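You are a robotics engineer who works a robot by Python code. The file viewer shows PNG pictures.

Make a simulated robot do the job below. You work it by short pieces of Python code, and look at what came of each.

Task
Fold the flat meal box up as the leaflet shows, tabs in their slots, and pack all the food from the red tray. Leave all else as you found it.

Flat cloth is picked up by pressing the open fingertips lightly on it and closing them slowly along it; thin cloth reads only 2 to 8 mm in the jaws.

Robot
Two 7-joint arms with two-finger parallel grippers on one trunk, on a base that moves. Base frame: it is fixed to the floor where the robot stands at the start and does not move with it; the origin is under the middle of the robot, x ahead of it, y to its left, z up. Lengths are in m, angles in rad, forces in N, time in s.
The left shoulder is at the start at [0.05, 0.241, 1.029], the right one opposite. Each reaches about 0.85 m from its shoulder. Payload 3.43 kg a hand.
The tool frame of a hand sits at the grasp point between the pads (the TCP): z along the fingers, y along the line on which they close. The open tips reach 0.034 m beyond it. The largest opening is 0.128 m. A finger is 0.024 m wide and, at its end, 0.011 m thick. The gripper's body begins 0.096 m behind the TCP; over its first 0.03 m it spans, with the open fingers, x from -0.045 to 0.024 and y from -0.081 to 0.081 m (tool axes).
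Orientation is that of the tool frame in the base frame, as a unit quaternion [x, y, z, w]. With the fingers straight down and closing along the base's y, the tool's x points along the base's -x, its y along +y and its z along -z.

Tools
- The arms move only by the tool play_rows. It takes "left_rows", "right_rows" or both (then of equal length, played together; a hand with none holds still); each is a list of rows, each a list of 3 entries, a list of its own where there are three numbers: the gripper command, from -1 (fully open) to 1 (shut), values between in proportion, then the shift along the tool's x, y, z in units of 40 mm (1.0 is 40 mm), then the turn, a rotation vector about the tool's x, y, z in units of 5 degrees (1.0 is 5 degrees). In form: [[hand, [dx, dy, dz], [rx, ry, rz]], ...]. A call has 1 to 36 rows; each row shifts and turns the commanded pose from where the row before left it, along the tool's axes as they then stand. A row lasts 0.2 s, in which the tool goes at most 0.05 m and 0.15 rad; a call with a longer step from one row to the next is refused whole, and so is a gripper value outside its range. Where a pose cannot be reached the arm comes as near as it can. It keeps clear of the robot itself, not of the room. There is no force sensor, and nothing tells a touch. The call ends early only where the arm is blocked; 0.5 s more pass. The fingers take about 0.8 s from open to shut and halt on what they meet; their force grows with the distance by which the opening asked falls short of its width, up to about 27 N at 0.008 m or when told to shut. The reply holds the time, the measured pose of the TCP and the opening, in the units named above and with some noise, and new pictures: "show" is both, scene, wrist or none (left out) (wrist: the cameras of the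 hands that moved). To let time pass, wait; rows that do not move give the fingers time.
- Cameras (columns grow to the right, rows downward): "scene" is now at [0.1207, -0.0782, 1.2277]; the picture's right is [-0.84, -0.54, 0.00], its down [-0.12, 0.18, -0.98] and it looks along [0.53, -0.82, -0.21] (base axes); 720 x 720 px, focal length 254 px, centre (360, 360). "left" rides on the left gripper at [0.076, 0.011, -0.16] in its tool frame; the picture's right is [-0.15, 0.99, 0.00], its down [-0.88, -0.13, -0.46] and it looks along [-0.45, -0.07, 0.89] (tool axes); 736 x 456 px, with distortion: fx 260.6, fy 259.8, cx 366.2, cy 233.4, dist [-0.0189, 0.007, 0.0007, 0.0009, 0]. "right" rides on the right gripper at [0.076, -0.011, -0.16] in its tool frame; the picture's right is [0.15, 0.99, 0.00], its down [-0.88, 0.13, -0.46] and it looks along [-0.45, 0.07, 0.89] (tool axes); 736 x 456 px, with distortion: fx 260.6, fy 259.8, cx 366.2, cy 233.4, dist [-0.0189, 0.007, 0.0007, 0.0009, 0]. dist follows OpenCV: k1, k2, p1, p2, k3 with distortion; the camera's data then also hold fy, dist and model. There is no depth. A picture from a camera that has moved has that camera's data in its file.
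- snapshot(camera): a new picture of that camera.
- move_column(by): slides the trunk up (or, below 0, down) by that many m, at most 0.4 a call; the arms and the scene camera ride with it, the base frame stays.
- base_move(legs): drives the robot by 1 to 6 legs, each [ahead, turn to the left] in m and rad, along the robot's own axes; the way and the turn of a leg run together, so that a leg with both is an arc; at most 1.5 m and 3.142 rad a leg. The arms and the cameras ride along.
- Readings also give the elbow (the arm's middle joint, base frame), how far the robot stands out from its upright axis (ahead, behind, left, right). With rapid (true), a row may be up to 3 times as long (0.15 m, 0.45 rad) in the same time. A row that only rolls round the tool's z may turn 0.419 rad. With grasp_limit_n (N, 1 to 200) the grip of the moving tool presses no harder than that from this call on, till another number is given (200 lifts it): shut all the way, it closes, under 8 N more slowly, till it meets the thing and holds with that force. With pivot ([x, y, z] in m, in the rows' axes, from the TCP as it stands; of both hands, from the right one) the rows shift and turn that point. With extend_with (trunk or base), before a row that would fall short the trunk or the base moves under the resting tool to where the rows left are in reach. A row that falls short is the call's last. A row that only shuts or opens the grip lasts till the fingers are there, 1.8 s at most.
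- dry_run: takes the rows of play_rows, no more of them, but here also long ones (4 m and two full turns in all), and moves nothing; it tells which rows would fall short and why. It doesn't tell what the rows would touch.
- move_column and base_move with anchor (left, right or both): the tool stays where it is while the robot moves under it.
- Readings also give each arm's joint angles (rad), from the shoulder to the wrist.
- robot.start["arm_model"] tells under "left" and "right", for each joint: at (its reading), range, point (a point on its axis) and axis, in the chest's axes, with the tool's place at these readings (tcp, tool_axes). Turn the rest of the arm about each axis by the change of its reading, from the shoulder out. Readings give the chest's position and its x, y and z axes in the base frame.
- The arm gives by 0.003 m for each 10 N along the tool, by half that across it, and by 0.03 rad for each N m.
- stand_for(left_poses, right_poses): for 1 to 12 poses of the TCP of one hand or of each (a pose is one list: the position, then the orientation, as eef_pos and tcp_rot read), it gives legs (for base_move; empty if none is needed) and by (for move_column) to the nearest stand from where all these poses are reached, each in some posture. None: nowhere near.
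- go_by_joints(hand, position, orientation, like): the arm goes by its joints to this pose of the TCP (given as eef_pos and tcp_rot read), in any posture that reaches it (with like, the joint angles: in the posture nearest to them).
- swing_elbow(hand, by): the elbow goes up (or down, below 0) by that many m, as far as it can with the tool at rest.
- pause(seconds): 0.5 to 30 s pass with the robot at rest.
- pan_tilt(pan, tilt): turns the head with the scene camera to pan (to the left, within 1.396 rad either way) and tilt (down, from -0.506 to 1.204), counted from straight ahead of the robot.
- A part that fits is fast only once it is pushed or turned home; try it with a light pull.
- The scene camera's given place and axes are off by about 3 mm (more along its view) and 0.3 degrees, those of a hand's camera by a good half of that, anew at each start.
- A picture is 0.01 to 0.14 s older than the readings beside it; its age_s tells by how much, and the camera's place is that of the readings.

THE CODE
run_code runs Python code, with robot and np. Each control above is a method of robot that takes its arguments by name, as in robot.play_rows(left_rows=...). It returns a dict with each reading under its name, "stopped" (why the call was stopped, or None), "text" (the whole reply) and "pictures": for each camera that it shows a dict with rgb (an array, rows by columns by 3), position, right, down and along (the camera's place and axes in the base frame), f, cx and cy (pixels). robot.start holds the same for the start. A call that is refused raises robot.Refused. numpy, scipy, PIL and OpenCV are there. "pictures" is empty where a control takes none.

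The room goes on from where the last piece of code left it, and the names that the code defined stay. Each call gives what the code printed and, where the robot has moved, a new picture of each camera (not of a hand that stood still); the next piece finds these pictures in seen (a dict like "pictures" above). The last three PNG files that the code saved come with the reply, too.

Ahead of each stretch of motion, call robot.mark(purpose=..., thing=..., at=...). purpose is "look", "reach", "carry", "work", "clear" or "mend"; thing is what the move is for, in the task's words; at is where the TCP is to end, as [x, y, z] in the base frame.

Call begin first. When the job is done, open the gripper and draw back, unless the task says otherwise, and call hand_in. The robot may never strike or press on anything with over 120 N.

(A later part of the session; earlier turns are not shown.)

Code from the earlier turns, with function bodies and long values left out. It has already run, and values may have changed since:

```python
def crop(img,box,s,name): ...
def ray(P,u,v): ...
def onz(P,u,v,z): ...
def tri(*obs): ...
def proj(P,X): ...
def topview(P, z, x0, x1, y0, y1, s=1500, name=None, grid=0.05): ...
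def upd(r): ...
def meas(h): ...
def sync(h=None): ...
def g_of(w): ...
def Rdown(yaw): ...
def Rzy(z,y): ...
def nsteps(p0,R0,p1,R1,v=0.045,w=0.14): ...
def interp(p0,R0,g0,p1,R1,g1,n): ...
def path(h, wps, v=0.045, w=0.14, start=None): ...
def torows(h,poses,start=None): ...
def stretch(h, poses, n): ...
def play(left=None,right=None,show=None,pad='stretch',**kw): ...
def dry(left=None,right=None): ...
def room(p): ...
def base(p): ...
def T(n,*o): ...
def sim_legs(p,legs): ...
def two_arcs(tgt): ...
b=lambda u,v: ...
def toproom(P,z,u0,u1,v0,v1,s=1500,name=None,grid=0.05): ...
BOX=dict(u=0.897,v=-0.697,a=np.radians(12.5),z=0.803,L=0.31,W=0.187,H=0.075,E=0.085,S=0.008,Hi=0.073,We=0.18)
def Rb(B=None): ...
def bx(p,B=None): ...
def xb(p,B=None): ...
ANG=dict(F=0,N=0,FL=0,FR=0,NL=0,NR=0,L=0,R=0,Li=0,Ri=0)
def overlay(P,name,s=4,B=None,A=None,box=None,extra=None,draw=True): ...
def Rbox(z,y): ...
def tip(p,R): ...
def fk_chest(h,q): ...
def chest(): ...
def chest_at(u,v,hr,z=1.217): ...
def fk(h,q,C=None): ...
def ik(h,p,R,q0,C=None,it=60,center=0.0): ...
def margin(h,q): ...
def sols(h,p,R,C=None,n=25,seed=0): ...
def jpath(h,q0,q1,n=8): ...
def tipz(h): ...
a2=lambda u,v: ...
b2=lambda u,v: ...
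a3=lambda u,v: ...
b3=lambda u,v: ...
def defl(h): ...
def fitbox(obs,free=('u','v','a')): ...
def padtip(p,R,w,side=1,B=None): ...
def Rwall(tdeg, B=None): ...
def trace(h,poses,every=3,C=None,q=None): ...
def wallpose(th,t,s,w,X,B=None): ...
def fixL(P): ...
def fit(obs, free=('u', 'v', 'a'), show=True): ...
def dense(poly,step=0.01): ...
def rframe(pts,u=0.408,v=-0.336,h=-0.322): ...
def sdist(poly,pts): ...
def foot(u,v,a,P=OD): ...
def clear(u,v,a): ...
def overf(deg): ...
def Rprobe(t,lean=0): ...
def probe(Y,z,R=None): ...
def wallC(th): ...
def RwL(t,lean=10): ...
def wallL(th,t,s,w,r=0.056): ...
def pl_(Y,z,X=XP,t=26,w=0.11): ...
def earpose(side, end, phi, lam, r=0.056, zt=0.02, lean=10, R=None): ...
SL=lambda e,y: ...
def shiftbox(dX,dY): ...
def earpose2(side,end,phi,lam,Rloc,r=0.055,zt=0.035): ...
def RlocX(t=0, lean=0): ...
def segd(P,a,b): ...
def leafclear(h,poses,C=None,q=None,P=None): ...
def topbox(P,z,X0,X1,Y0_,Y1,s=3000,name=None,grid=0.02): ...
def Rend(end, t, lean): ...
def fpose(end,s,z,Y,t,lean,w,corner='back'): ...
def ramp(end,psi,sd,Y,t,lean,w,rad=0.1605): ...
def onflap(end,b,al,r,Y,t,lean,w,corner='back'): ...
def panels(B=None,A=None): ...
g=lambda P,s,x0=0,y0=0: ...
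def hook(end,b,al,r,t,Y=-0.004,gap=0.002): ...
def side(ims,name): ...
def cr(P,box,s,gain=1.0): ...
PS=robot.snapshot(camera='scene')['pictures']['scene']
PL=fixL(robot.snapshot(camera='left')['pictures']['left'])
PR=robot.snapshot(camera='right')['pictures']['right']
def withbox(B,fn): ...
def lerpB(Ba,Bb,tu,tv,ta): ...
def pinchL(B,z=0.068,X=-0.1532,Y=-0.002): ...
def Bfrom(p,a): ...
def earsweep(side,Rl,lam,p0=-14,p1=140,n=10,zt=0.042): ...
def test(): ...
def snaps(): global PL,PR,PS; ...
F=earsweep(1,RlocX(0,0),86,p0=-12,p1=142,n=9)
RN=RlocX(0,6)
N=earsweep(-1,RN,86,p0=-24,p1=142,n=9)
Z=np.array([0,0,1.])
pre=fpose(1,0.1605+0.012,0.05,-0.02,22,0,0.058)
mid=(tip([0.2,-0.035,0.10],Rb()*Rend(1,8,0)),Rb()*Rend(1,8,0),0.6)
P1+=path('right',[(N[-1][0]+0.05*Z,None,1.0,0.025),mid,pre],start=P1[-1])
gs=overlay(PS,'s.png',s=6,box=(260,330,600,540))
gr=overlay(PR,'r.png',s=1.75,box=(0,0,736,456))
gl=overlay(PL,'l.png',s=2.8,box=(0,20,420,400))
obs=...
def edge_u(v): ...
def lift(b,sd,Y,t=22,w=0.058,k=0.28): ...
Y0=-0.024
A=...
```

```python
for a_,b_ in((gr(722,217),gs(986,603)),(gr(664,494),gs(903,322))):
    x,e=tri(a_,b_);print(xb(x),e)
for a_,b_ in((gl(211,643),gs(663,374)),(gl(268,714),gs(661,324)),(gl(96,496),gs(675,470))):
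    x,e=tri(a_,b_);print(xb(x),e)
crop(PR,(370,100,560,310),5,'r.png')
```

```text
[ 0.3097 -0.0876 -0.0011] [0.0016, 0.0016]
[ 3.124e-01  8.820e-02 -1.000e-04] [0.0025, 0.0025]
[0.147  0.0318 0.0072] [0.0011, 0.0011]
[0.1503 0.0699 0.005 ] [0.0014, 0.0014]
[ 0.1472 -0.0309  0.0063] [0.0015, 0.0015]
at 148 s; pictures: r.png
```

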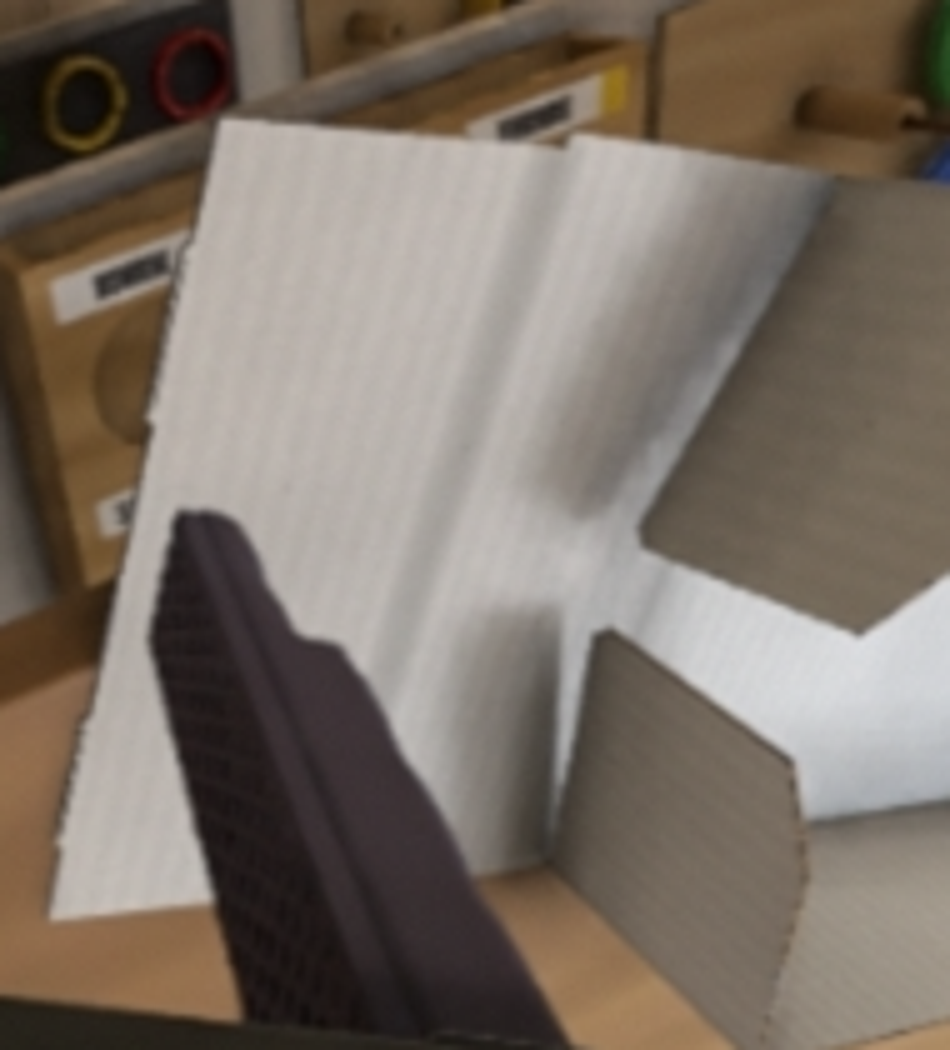

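```python
c=room(bx([-0.003,0,0]));BOX['u'],BOX['v']=c[0],c[1]
def upz(ps,dz): return [(p+[0,0,dz],R,g_) for p,R,g_ in ps]
A=path('right',[fpose(1,0.1605+0.008,-0.016,Y0,22,0,0.058)+(0.027,)])
A+=[lift(0.5,0.014,Y0),lift(5,0.015,Y0)]+upz([lift(12,0.016,Y0+0.002),lift(21,0.018,Y0+0.005),lift(31,0.019,Y0+0.008),lift(42,0.02,Y0+0.011),lift(53,0.021,Y0+0.014)],0.004)
A+=upz([onflap(1,b,al,r_,Y,t,0,0.058) for b,al,r_,Y,t in((64,18,.058,-0.008,22),(74,21,.058,-0.006,22),(82,25,.058,-0.005,22),(85,38,.057,-0.004,20),(86,53,.056,-0.003,18),(86,68,.055,-0.002,15),(86,83,.054,-0.002,12))],0.004)
robot.mark(purpose='work',thing='right end wall and inner wall of the meal box',at=list(map(float,A[-1][0])))
r=play(right=A)
snaps()
ANG.update(FR=87,NR=87,R=86,Ri=83)
gs=overlay(PS,'s.png',s=6,box=(330,330,530,500));gr=overlay(PR,'r.png',s=1.75,box=(0,0,736,456));gl=overlay(PL,'l.png',s=2.8,box=(0,20,420,400))
```

```text
right at [ 0.6765 -0.7268  0.9239] err [0.5 0.2 1.4] mm [ 0.1 -0.3 -0.2] deg w 0.0577 q [1.309, 0.913, -1.468, 1.944, 1.475, -1.339, 1.112]
s.png box (330, 330, 530, 500) scale 5.882
r.png box (0, 0, 736, 456) scale 1.75
l.png box (0, 20, 420, 400) scale 2.632
at 152 s; pictures: scene, right, s.png, r.png, l.png
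```

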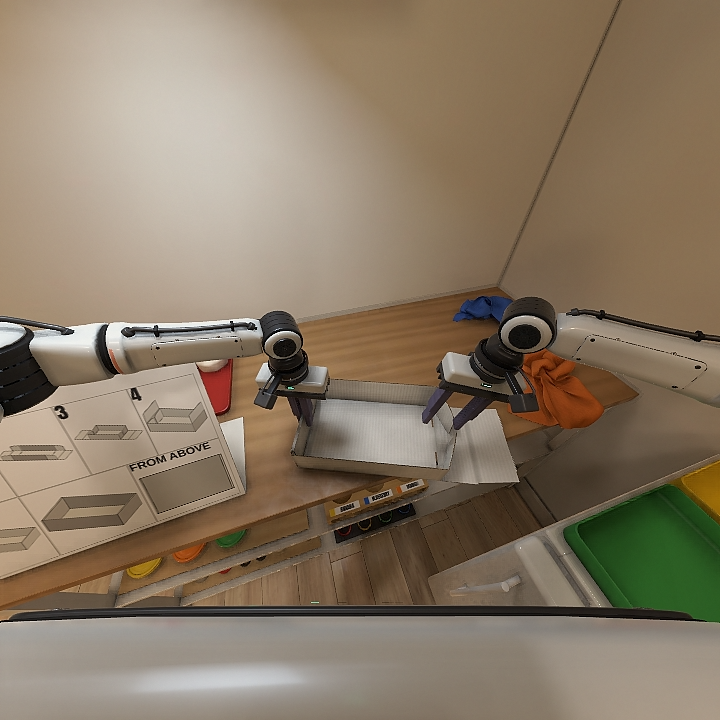

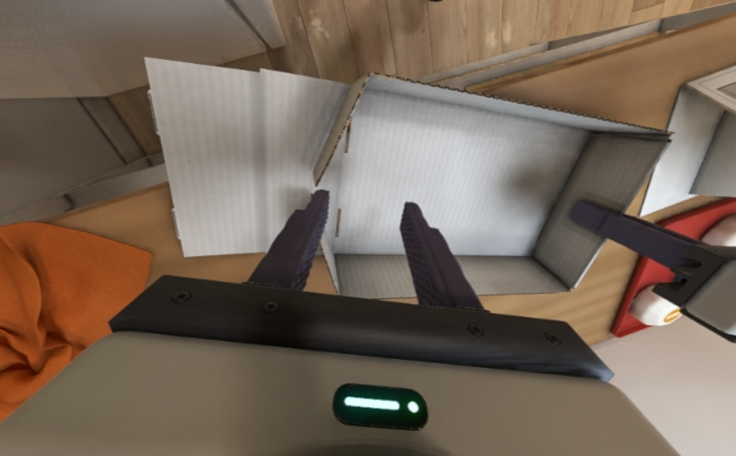

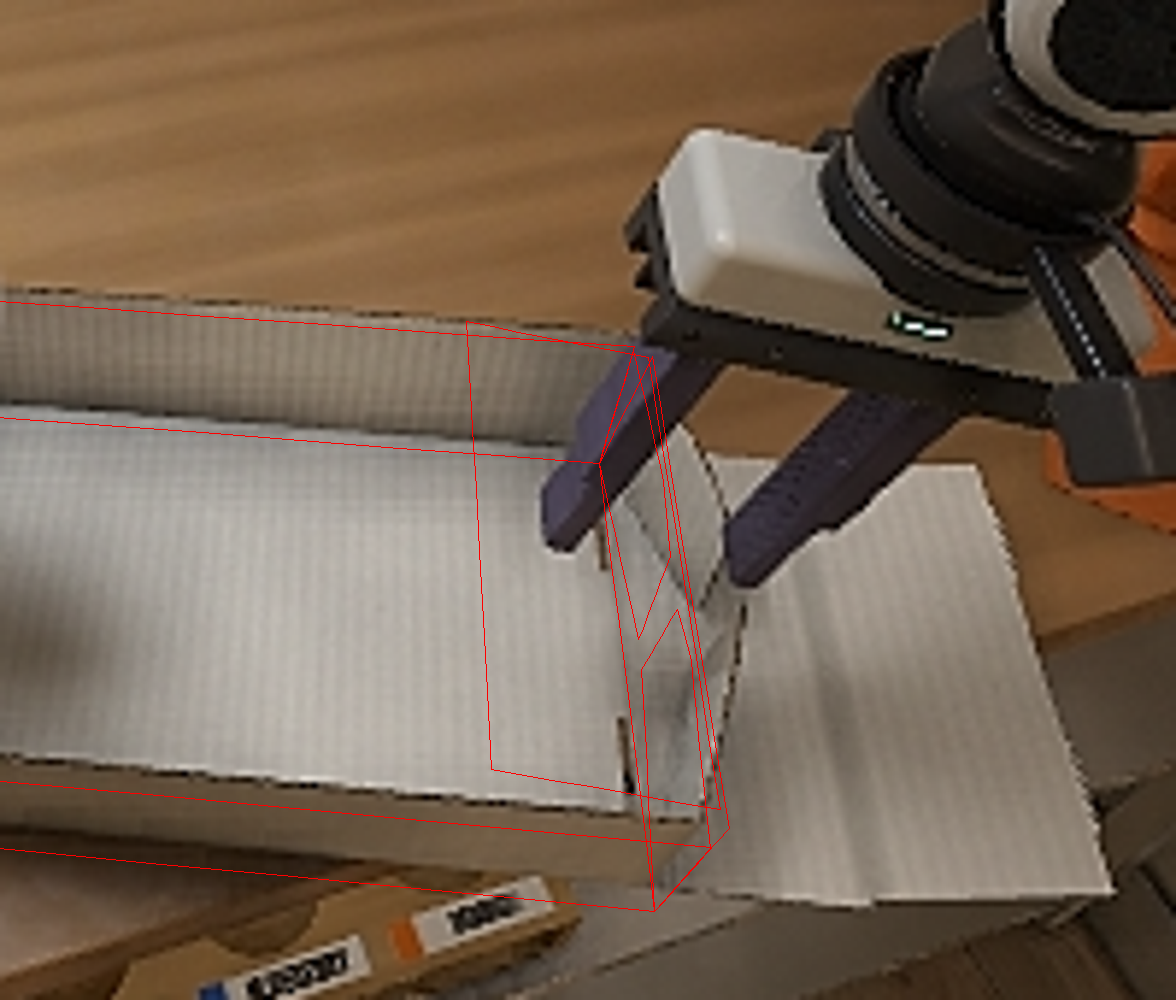

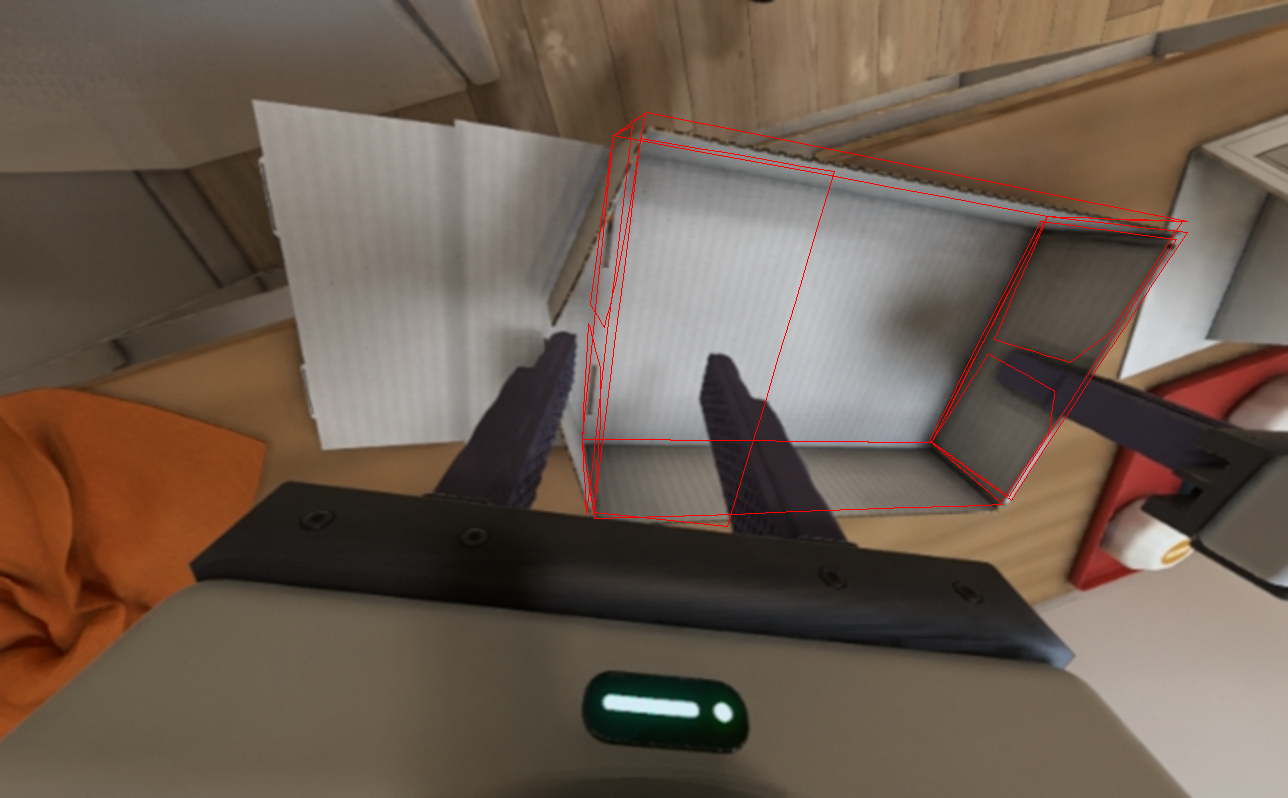

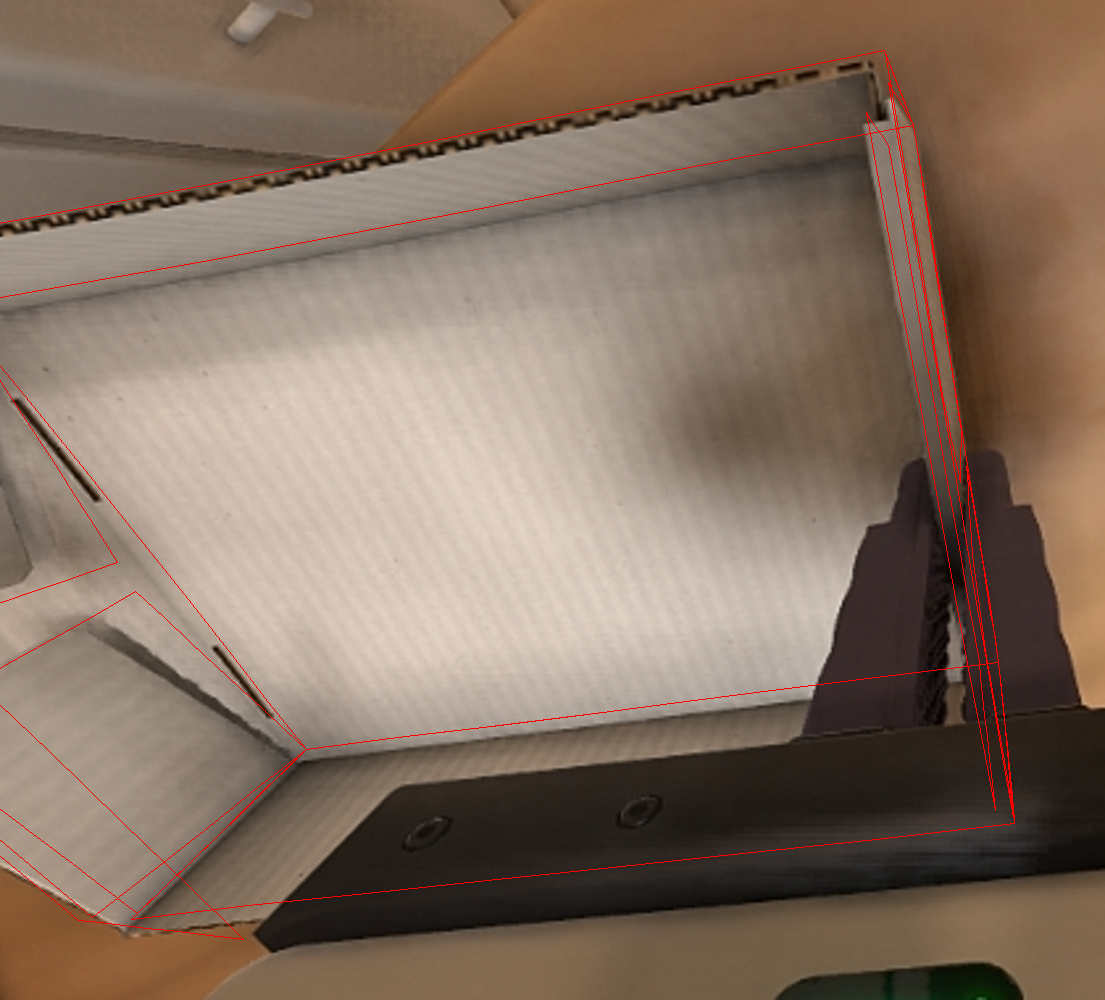

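```python
for nm,a_,b_ in(('near tip',gr(252,100),gs(1114,891)),('far tip',gr(322,449),gs(976,466)),('near strip',gr(455,121),gs(868,907)),('slot far -',gr(595,366),gs(605,569)),('slot near +',gr(606,267),gs(622,717))):
    x,e=tri(a_,b_);print(nm,xb(x),e)
for a_,b_ in((gl(215,648),gs(605,569)),(gl(98,500),gs(622,717)),(gl(215,648),gr(595,366)),(gl(98,500),gr(606,267)),(gl(271,717),gr(589,414))):
    x,e=tri(a_,b_);print(xb(x),e)
print(xb(meas('left')[0]))
crop(PS,(420,390,540,500),9,'s.png');crop(PR,(130,40,400,280),4.5,'r.png')
```

```text
near tip [ 0.3063 -0.0831  0.0274] [0.0009, 0.0009]
far tip [0.3132 0.0958 0.0152] [0.0016, 0.0016]
near strip [ 0.2317 -0.0879  0.0026] [0.0018, 0.0018]
slot far - [0.1514 0.0379 0.0032] [0.0017, 0.0017]
slot near + [ 0.1512 -0.0261  0.004 ] [0.0015, 0.0015]
[0.1496 0.0358 0.0076] [0.0012, 0.0012]
[ 0.149  -0.0281  0.0077] [0.0014, 0.0014]
[0.1523 0.0357 0.0049] [0.0002, 0.0002]
[ 0.1522 -0.0282  0.0047] [0.0006, 0.0006]
[0.1528 0.0719 0.0042] [0.0003, 0.0003]
[-0.1518  0.0045  0.0665]
at 152 s; pictures: s.png, r.png
```

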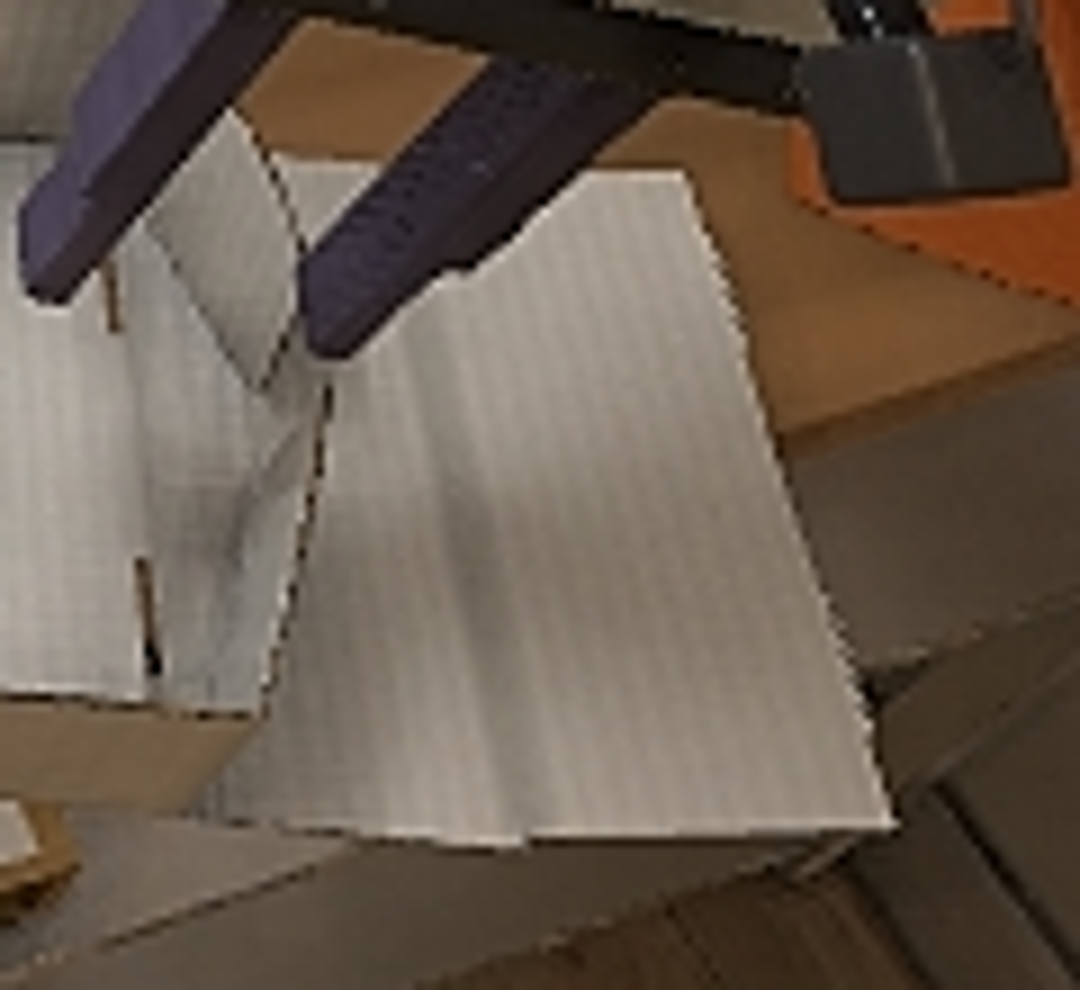

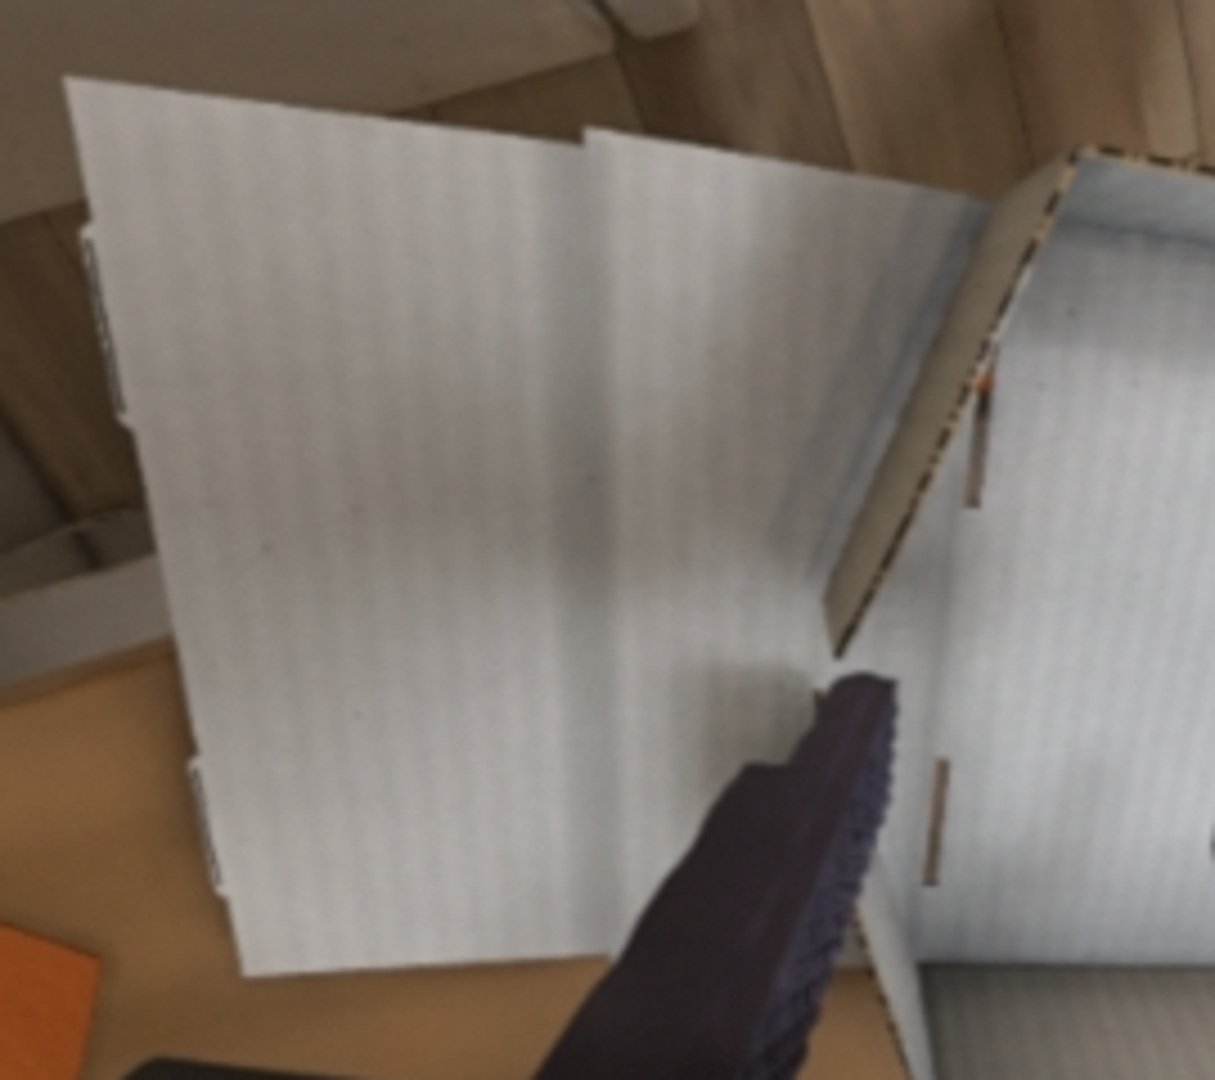

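```python
c=room(bx([0.0,0.005,0]));BOX['u'],BOX['v']=c[0],c[1];BOX['a']-=np.radians(0.35)
print(xb(meas('left')[0]))
RY=Rbox([0,0,-1],[0,1,0]);print((Rb().inv()*RY).as_matrix().round(2))
def cre(s,X,z,w,Y=0.096): return (tip([X,s*Y,z],RY),RY,g_of(w))
C1=path('right',[cre(1,0.207,0.10,0.12),cre(1,0.207,0.044,0.122)+(0.03,)],w=0.14)
C1+=[cre(1,0.18,0.044,0.122),cre(1,0.15,0.044,0.116),cre(1,0.125,0.044,0.102),cre(1,0.112,0.044,0.08),cre(1,0.112,0.044,0.05)]
print(len(C1));dry(right=C1);trace('right',C1,4)
for p,R,g_ in C1[:13]:
    w=0.064*(1-g_);print([xb(p+R.apply([0,s*(w/2+0.005),0.034])) for s in(1,-1)])
```

```text
[-0.1518 -0.0014  0.0665]
[[-1.  0.  0.]
 [ 0.  1.  0.]
 [ 0.  0. -1.]]
19
right every row is in reach
0 [ 1.31  0.91 -1.47  1.92  1.47 -1.35  1.22] 0.0 (0.59, 4) elb [ 0.5  -0.87  1.17] wr [ 0.74 -0.69  1.16]
4 [ 1.34  0.87 -1.46  1.81  1.44 -1.41  1.69] 0.0 (0.59, 6) elb [ 0.51 -0.86  1.17] wr [ 0.76 -0.7   1.16]
8 [ 1.37  0.8  -1.46  1.65  1.43 -1.49  2.13] 0.0 (0.52, 6) elb [ 0.53 -0.85  1.18] wr [ 0.8  -0.72  1.17]
12 [ 1.34  0.72 -1.47  1.47  1.41 -1.5   2.42] 0.0 (0.51, 6) elb [ 0.55 -0.84  1.17] wr [ 0.83 -0.73  1.14]
16 [ 1.31  0.51 -1.49  1.36  1.35 -1.47  2.53] 0.0 (0.47, 7) elb [ 0.59 -0.8   1.15] wr [ 0.86 -0.66  1.12]
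18 [ 1.31  0.47 -1.49  1.35  1.35 -1.48  2.55] 0.0002 (0.46, 7) elb [ 0.6  -0.79  1.15] wr [ 0.87 -0.65  1.12]
[array([0.1164, 0.0074, 0.0958]), array([ 0.1876, -0.0017,  0.0817])]
[array([0.1197, 0.0216, 0.0967]), array([0.1942, 0.0018, 0.0828])]
[array([0.1239, 0.0363, 0.0974]), array([0.2   , 0.0047, 0.084 ])]
[array([0.129 , 0.0512, 0.098 ]), array([0.2049, 0.0073, 0.0854])]
[array([0.1351, 0.0663, 0.0985]), array([0.2089, 0.0095, 0.0869])]
[array([0.1423, 0.0813, 0.0989]), array([0.2118, 0.0116, 0.0886])]
[array([0.1506, 0.0961, 0.0992]), array([0.2136, 0.0137, 0.0903])]
[array([0.1599, 0.1105, 0.0994]), array([0.2144, 0.016 , 0.0921])]
[array([0.1703, 0.1244, 0.0996]), array([0.214 , 0.0187, 0.0941])]
[array([0.1817, 0.1376, 0.0997]), array([0.2126, 0.022 , 0.096 ])]
[array([0.194 , 0.1498, 0.0998]), array([0.2102, 0.026 , 0.098 ])]
[array([0.207, 0.161, 0.1  ]), array([0.207, 0.031, 0.1  ])]
[array([0.207 , 0.1615, 0.072 ]), array([0.207 , 0.0305, 0.072 ])]
at 152 s; pictures: scene
```

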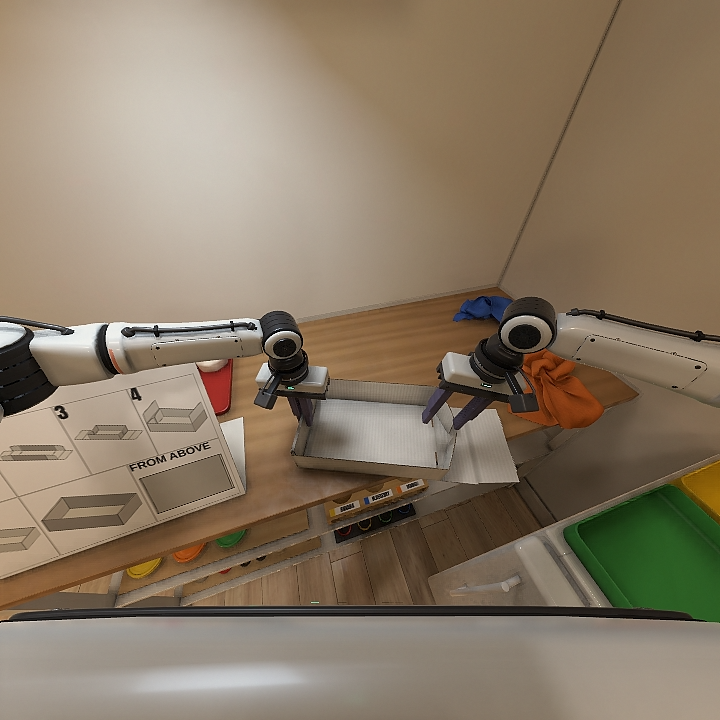

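```python
RY=Rbox([0,0,-1],[0,-1,0])
C1=path('right',[cre(1,0.207,0.10,0.12)],w=0.145)
n=len(C1);C1=[(p+[0,0,0.012*min(1,(i+1)/2)*min(1,(n-1-i)/3)],R,g_) for i,(p,R,g_) in enumerate(C1)]
C1+=path('right',[cre(1,0.207,0.044,0.122)+(0.03,)],start=C1[-1])
C1+=[cre(1,0.18,0.044,0.122),cre(1,0.15,0.044,0.116),cre(1,0.125,0.044,0.102),cre(1,0.112,0.044,0.08),cre(1,0.112,0.044,0.05),cre(1,0.112,0.044,0.006)]
print(len(C1));dry(right=C1);trace('right',C1,5)
lo=min(min(xb(p+R.apply([0,s*(0.032*(1-g_)+0.005),0.034]))[2] for s in(1,-1)) for p,R,g_ in C1[:n]);print('lowest tip on the way',lo)
robot.mark(purpose='mend',thing='far right ear of the meal box, creased so it stays in',at=list(map(float,C1[-1][0])))
r=play(right=C1,grasp_limit_n=8)
snaps()
ANG.update(FR=175,NR=70,R=0,Ri=16)
gs=overlay(PS,'s.png',s=6,box=(330,330,530,500),draw=False);gr=overlay(PR,'r.png',s=1.75,box=(0,0,736,456),draw=False);gl=overlay(PL,'l.png',s=2.8,box=(0,20,420,400))
```

```text
19
right every row is in reach
0 [ 1.33  0.9  -1.47  1.89  1.51 -1.38  0.93] 0.0 (0.62, 4) elb [ 0.5  -0.87  1.17] wr [ 0.75 -0.7   1.16]
5 [ 1.41  0.81 -1.49  1.67  1.55 -1.5   0.09] 0.0 (0.51, 6) elb [ 0.53 -0.85  1.19] wr [ 0.79 -0.72  1.18]
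10 [ 1.44  0.73 -1.53  1.49  1.48 -1.52 -0.71] 0.0 (0.49, 6) elb [ 0.55 -0.84  1.19] wr [ 0.83 -0.73  1.17]
15 [ 1.35  0.51 -1.57  1.36  1.4  -1.43 -0.6 ] 0.0 (0.58, 6) elb [ 0.6  -0.8   1.16] wr [ 0.86 -0.66  1.12]
18 [ 1.35  0.47 -1.57  1.34  1.4  -1.43 -0.59] 0.0 (0.57, 6) elb [ 0.6  -0.79  1.16] wr [ 0.87 -0.65  1.12]
lowest tip on the way 0.0878
right at [ 0.7875 -0.7424  0.8807] err [2.2 0.5 1.2] mm [0.5 0.  0.2] deg w 0.0112 q [1.361, 0.471, -1.567, 1.342, 1.417, -1.436, -0.595]
s.png box (330, 330, 530, 500) scale 5.882
r.png box (0, 0, 736, 456) scale 1.75
l.png box (0, 20, 420, 400) scale 2.632
at 163 s; pictures: scene, right, s.png, r.png, l.png
```

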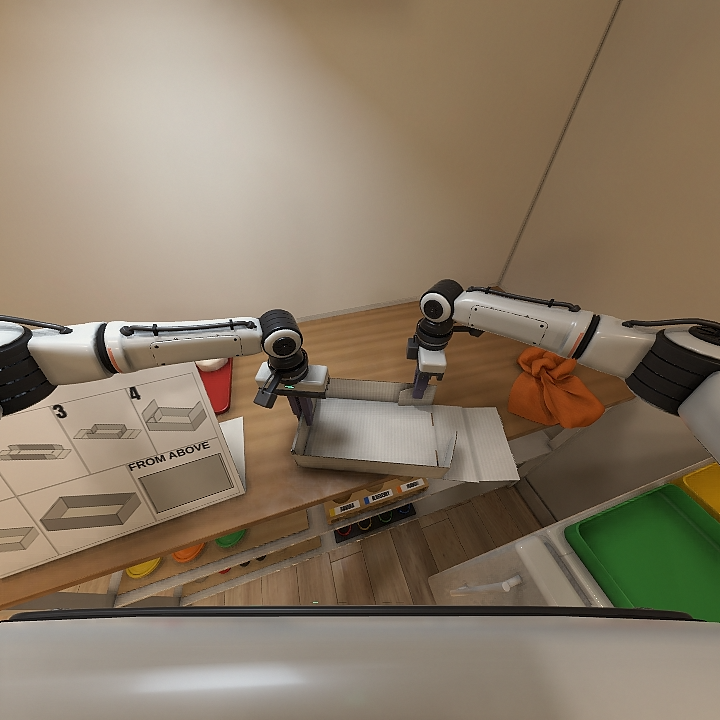

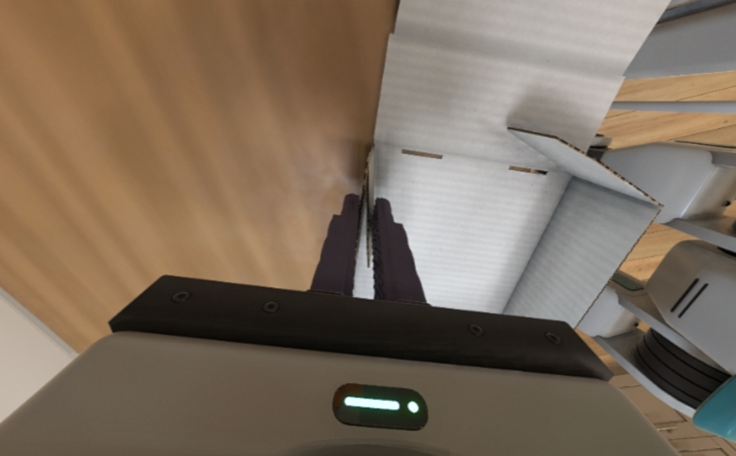

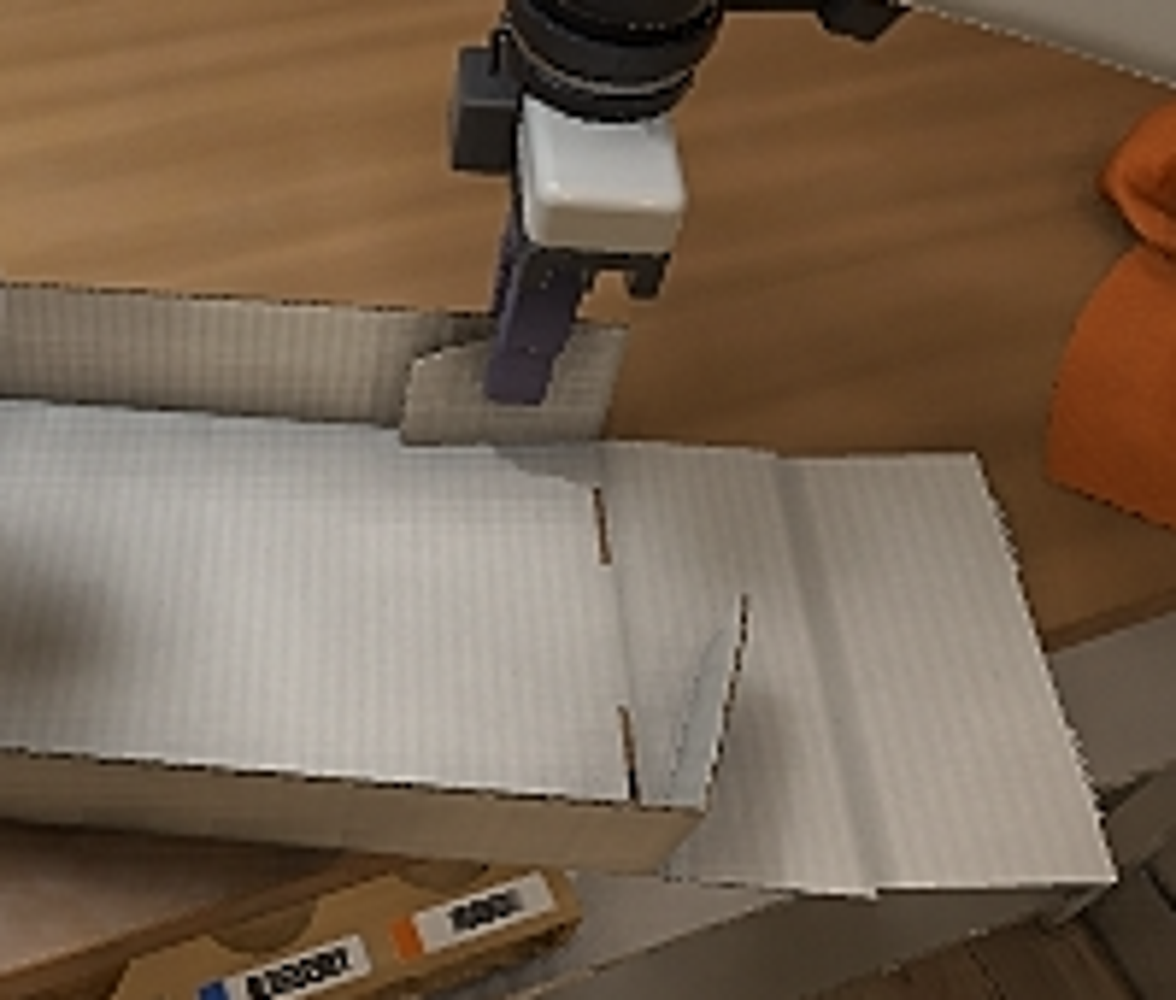

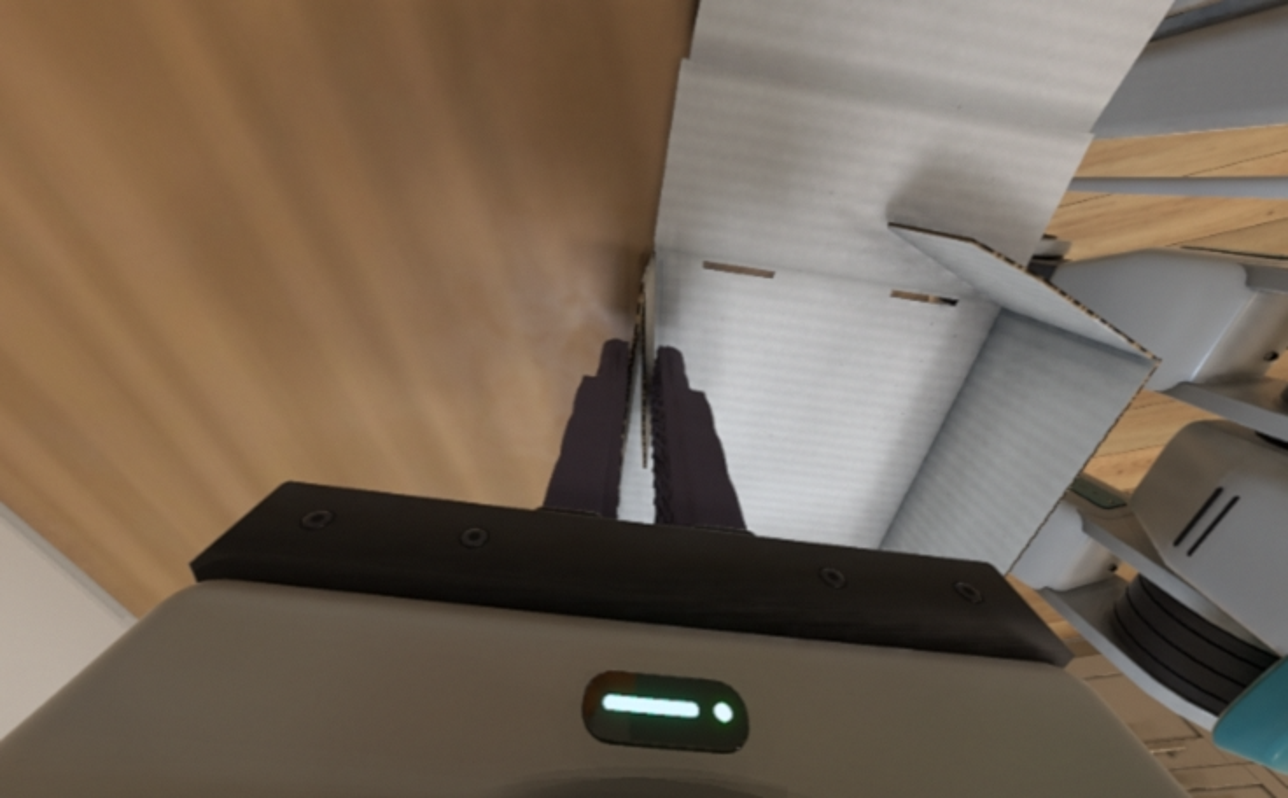

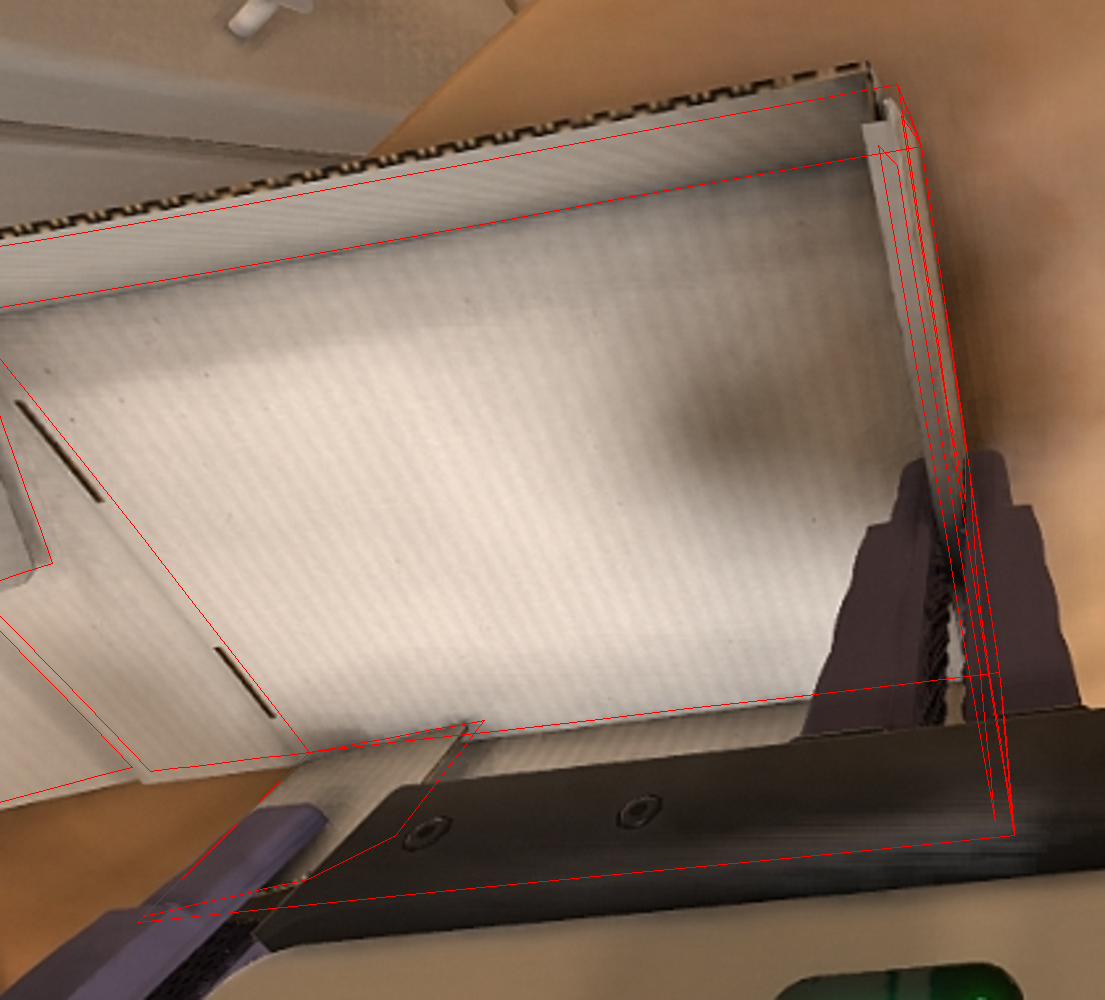

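```python
C2=[cre(1,0.112,0.046,0.03),cre(1,0.114,0.066,0.055),cre(1,0.118,0.092,0.075)]
C2+=path('right',[cre(-1,0.16,0.104,0.10,Y=0.0),cre(-1,0.207,0.098,0.122)],start=C2[-1])
dry(right=C2)
robot.mark(purpose='mend',thing='near right ear of the meal box',at=list(map(float,C2[-1][0])))
r=play(right=C2,grasp_limit_n=200)
snaps()
ANG.update(FR=87)
gs=overlay(PS,'s.png',s=6,box=(330,330,530,500));gr=overlay(PR,'r.png',s=1.75,box=(0,0,736,456));gl=overlay(PL,'l.png',s=2.8,box=(0,20,420,400))
```

```text
right every row is in reach
right at [ 0.5719 -0.7264  0.9327] err [ 0.2 -0.  -0.8] mm [-0.1 -0.6 -0.3] deg w 0.1225 q [1.401, 1.058, -1.567, 2.307, 1.405, -1.513, -0.213]
s.png box (330, 330, 530, 500) scale 5.882
r.png box (0, 0, 736, 456) scale 1.75
l.png box (0, 20, 420, 400) scale 2.632
at 165 s; pictures: scene, right, s.png, r.png, l.png
```

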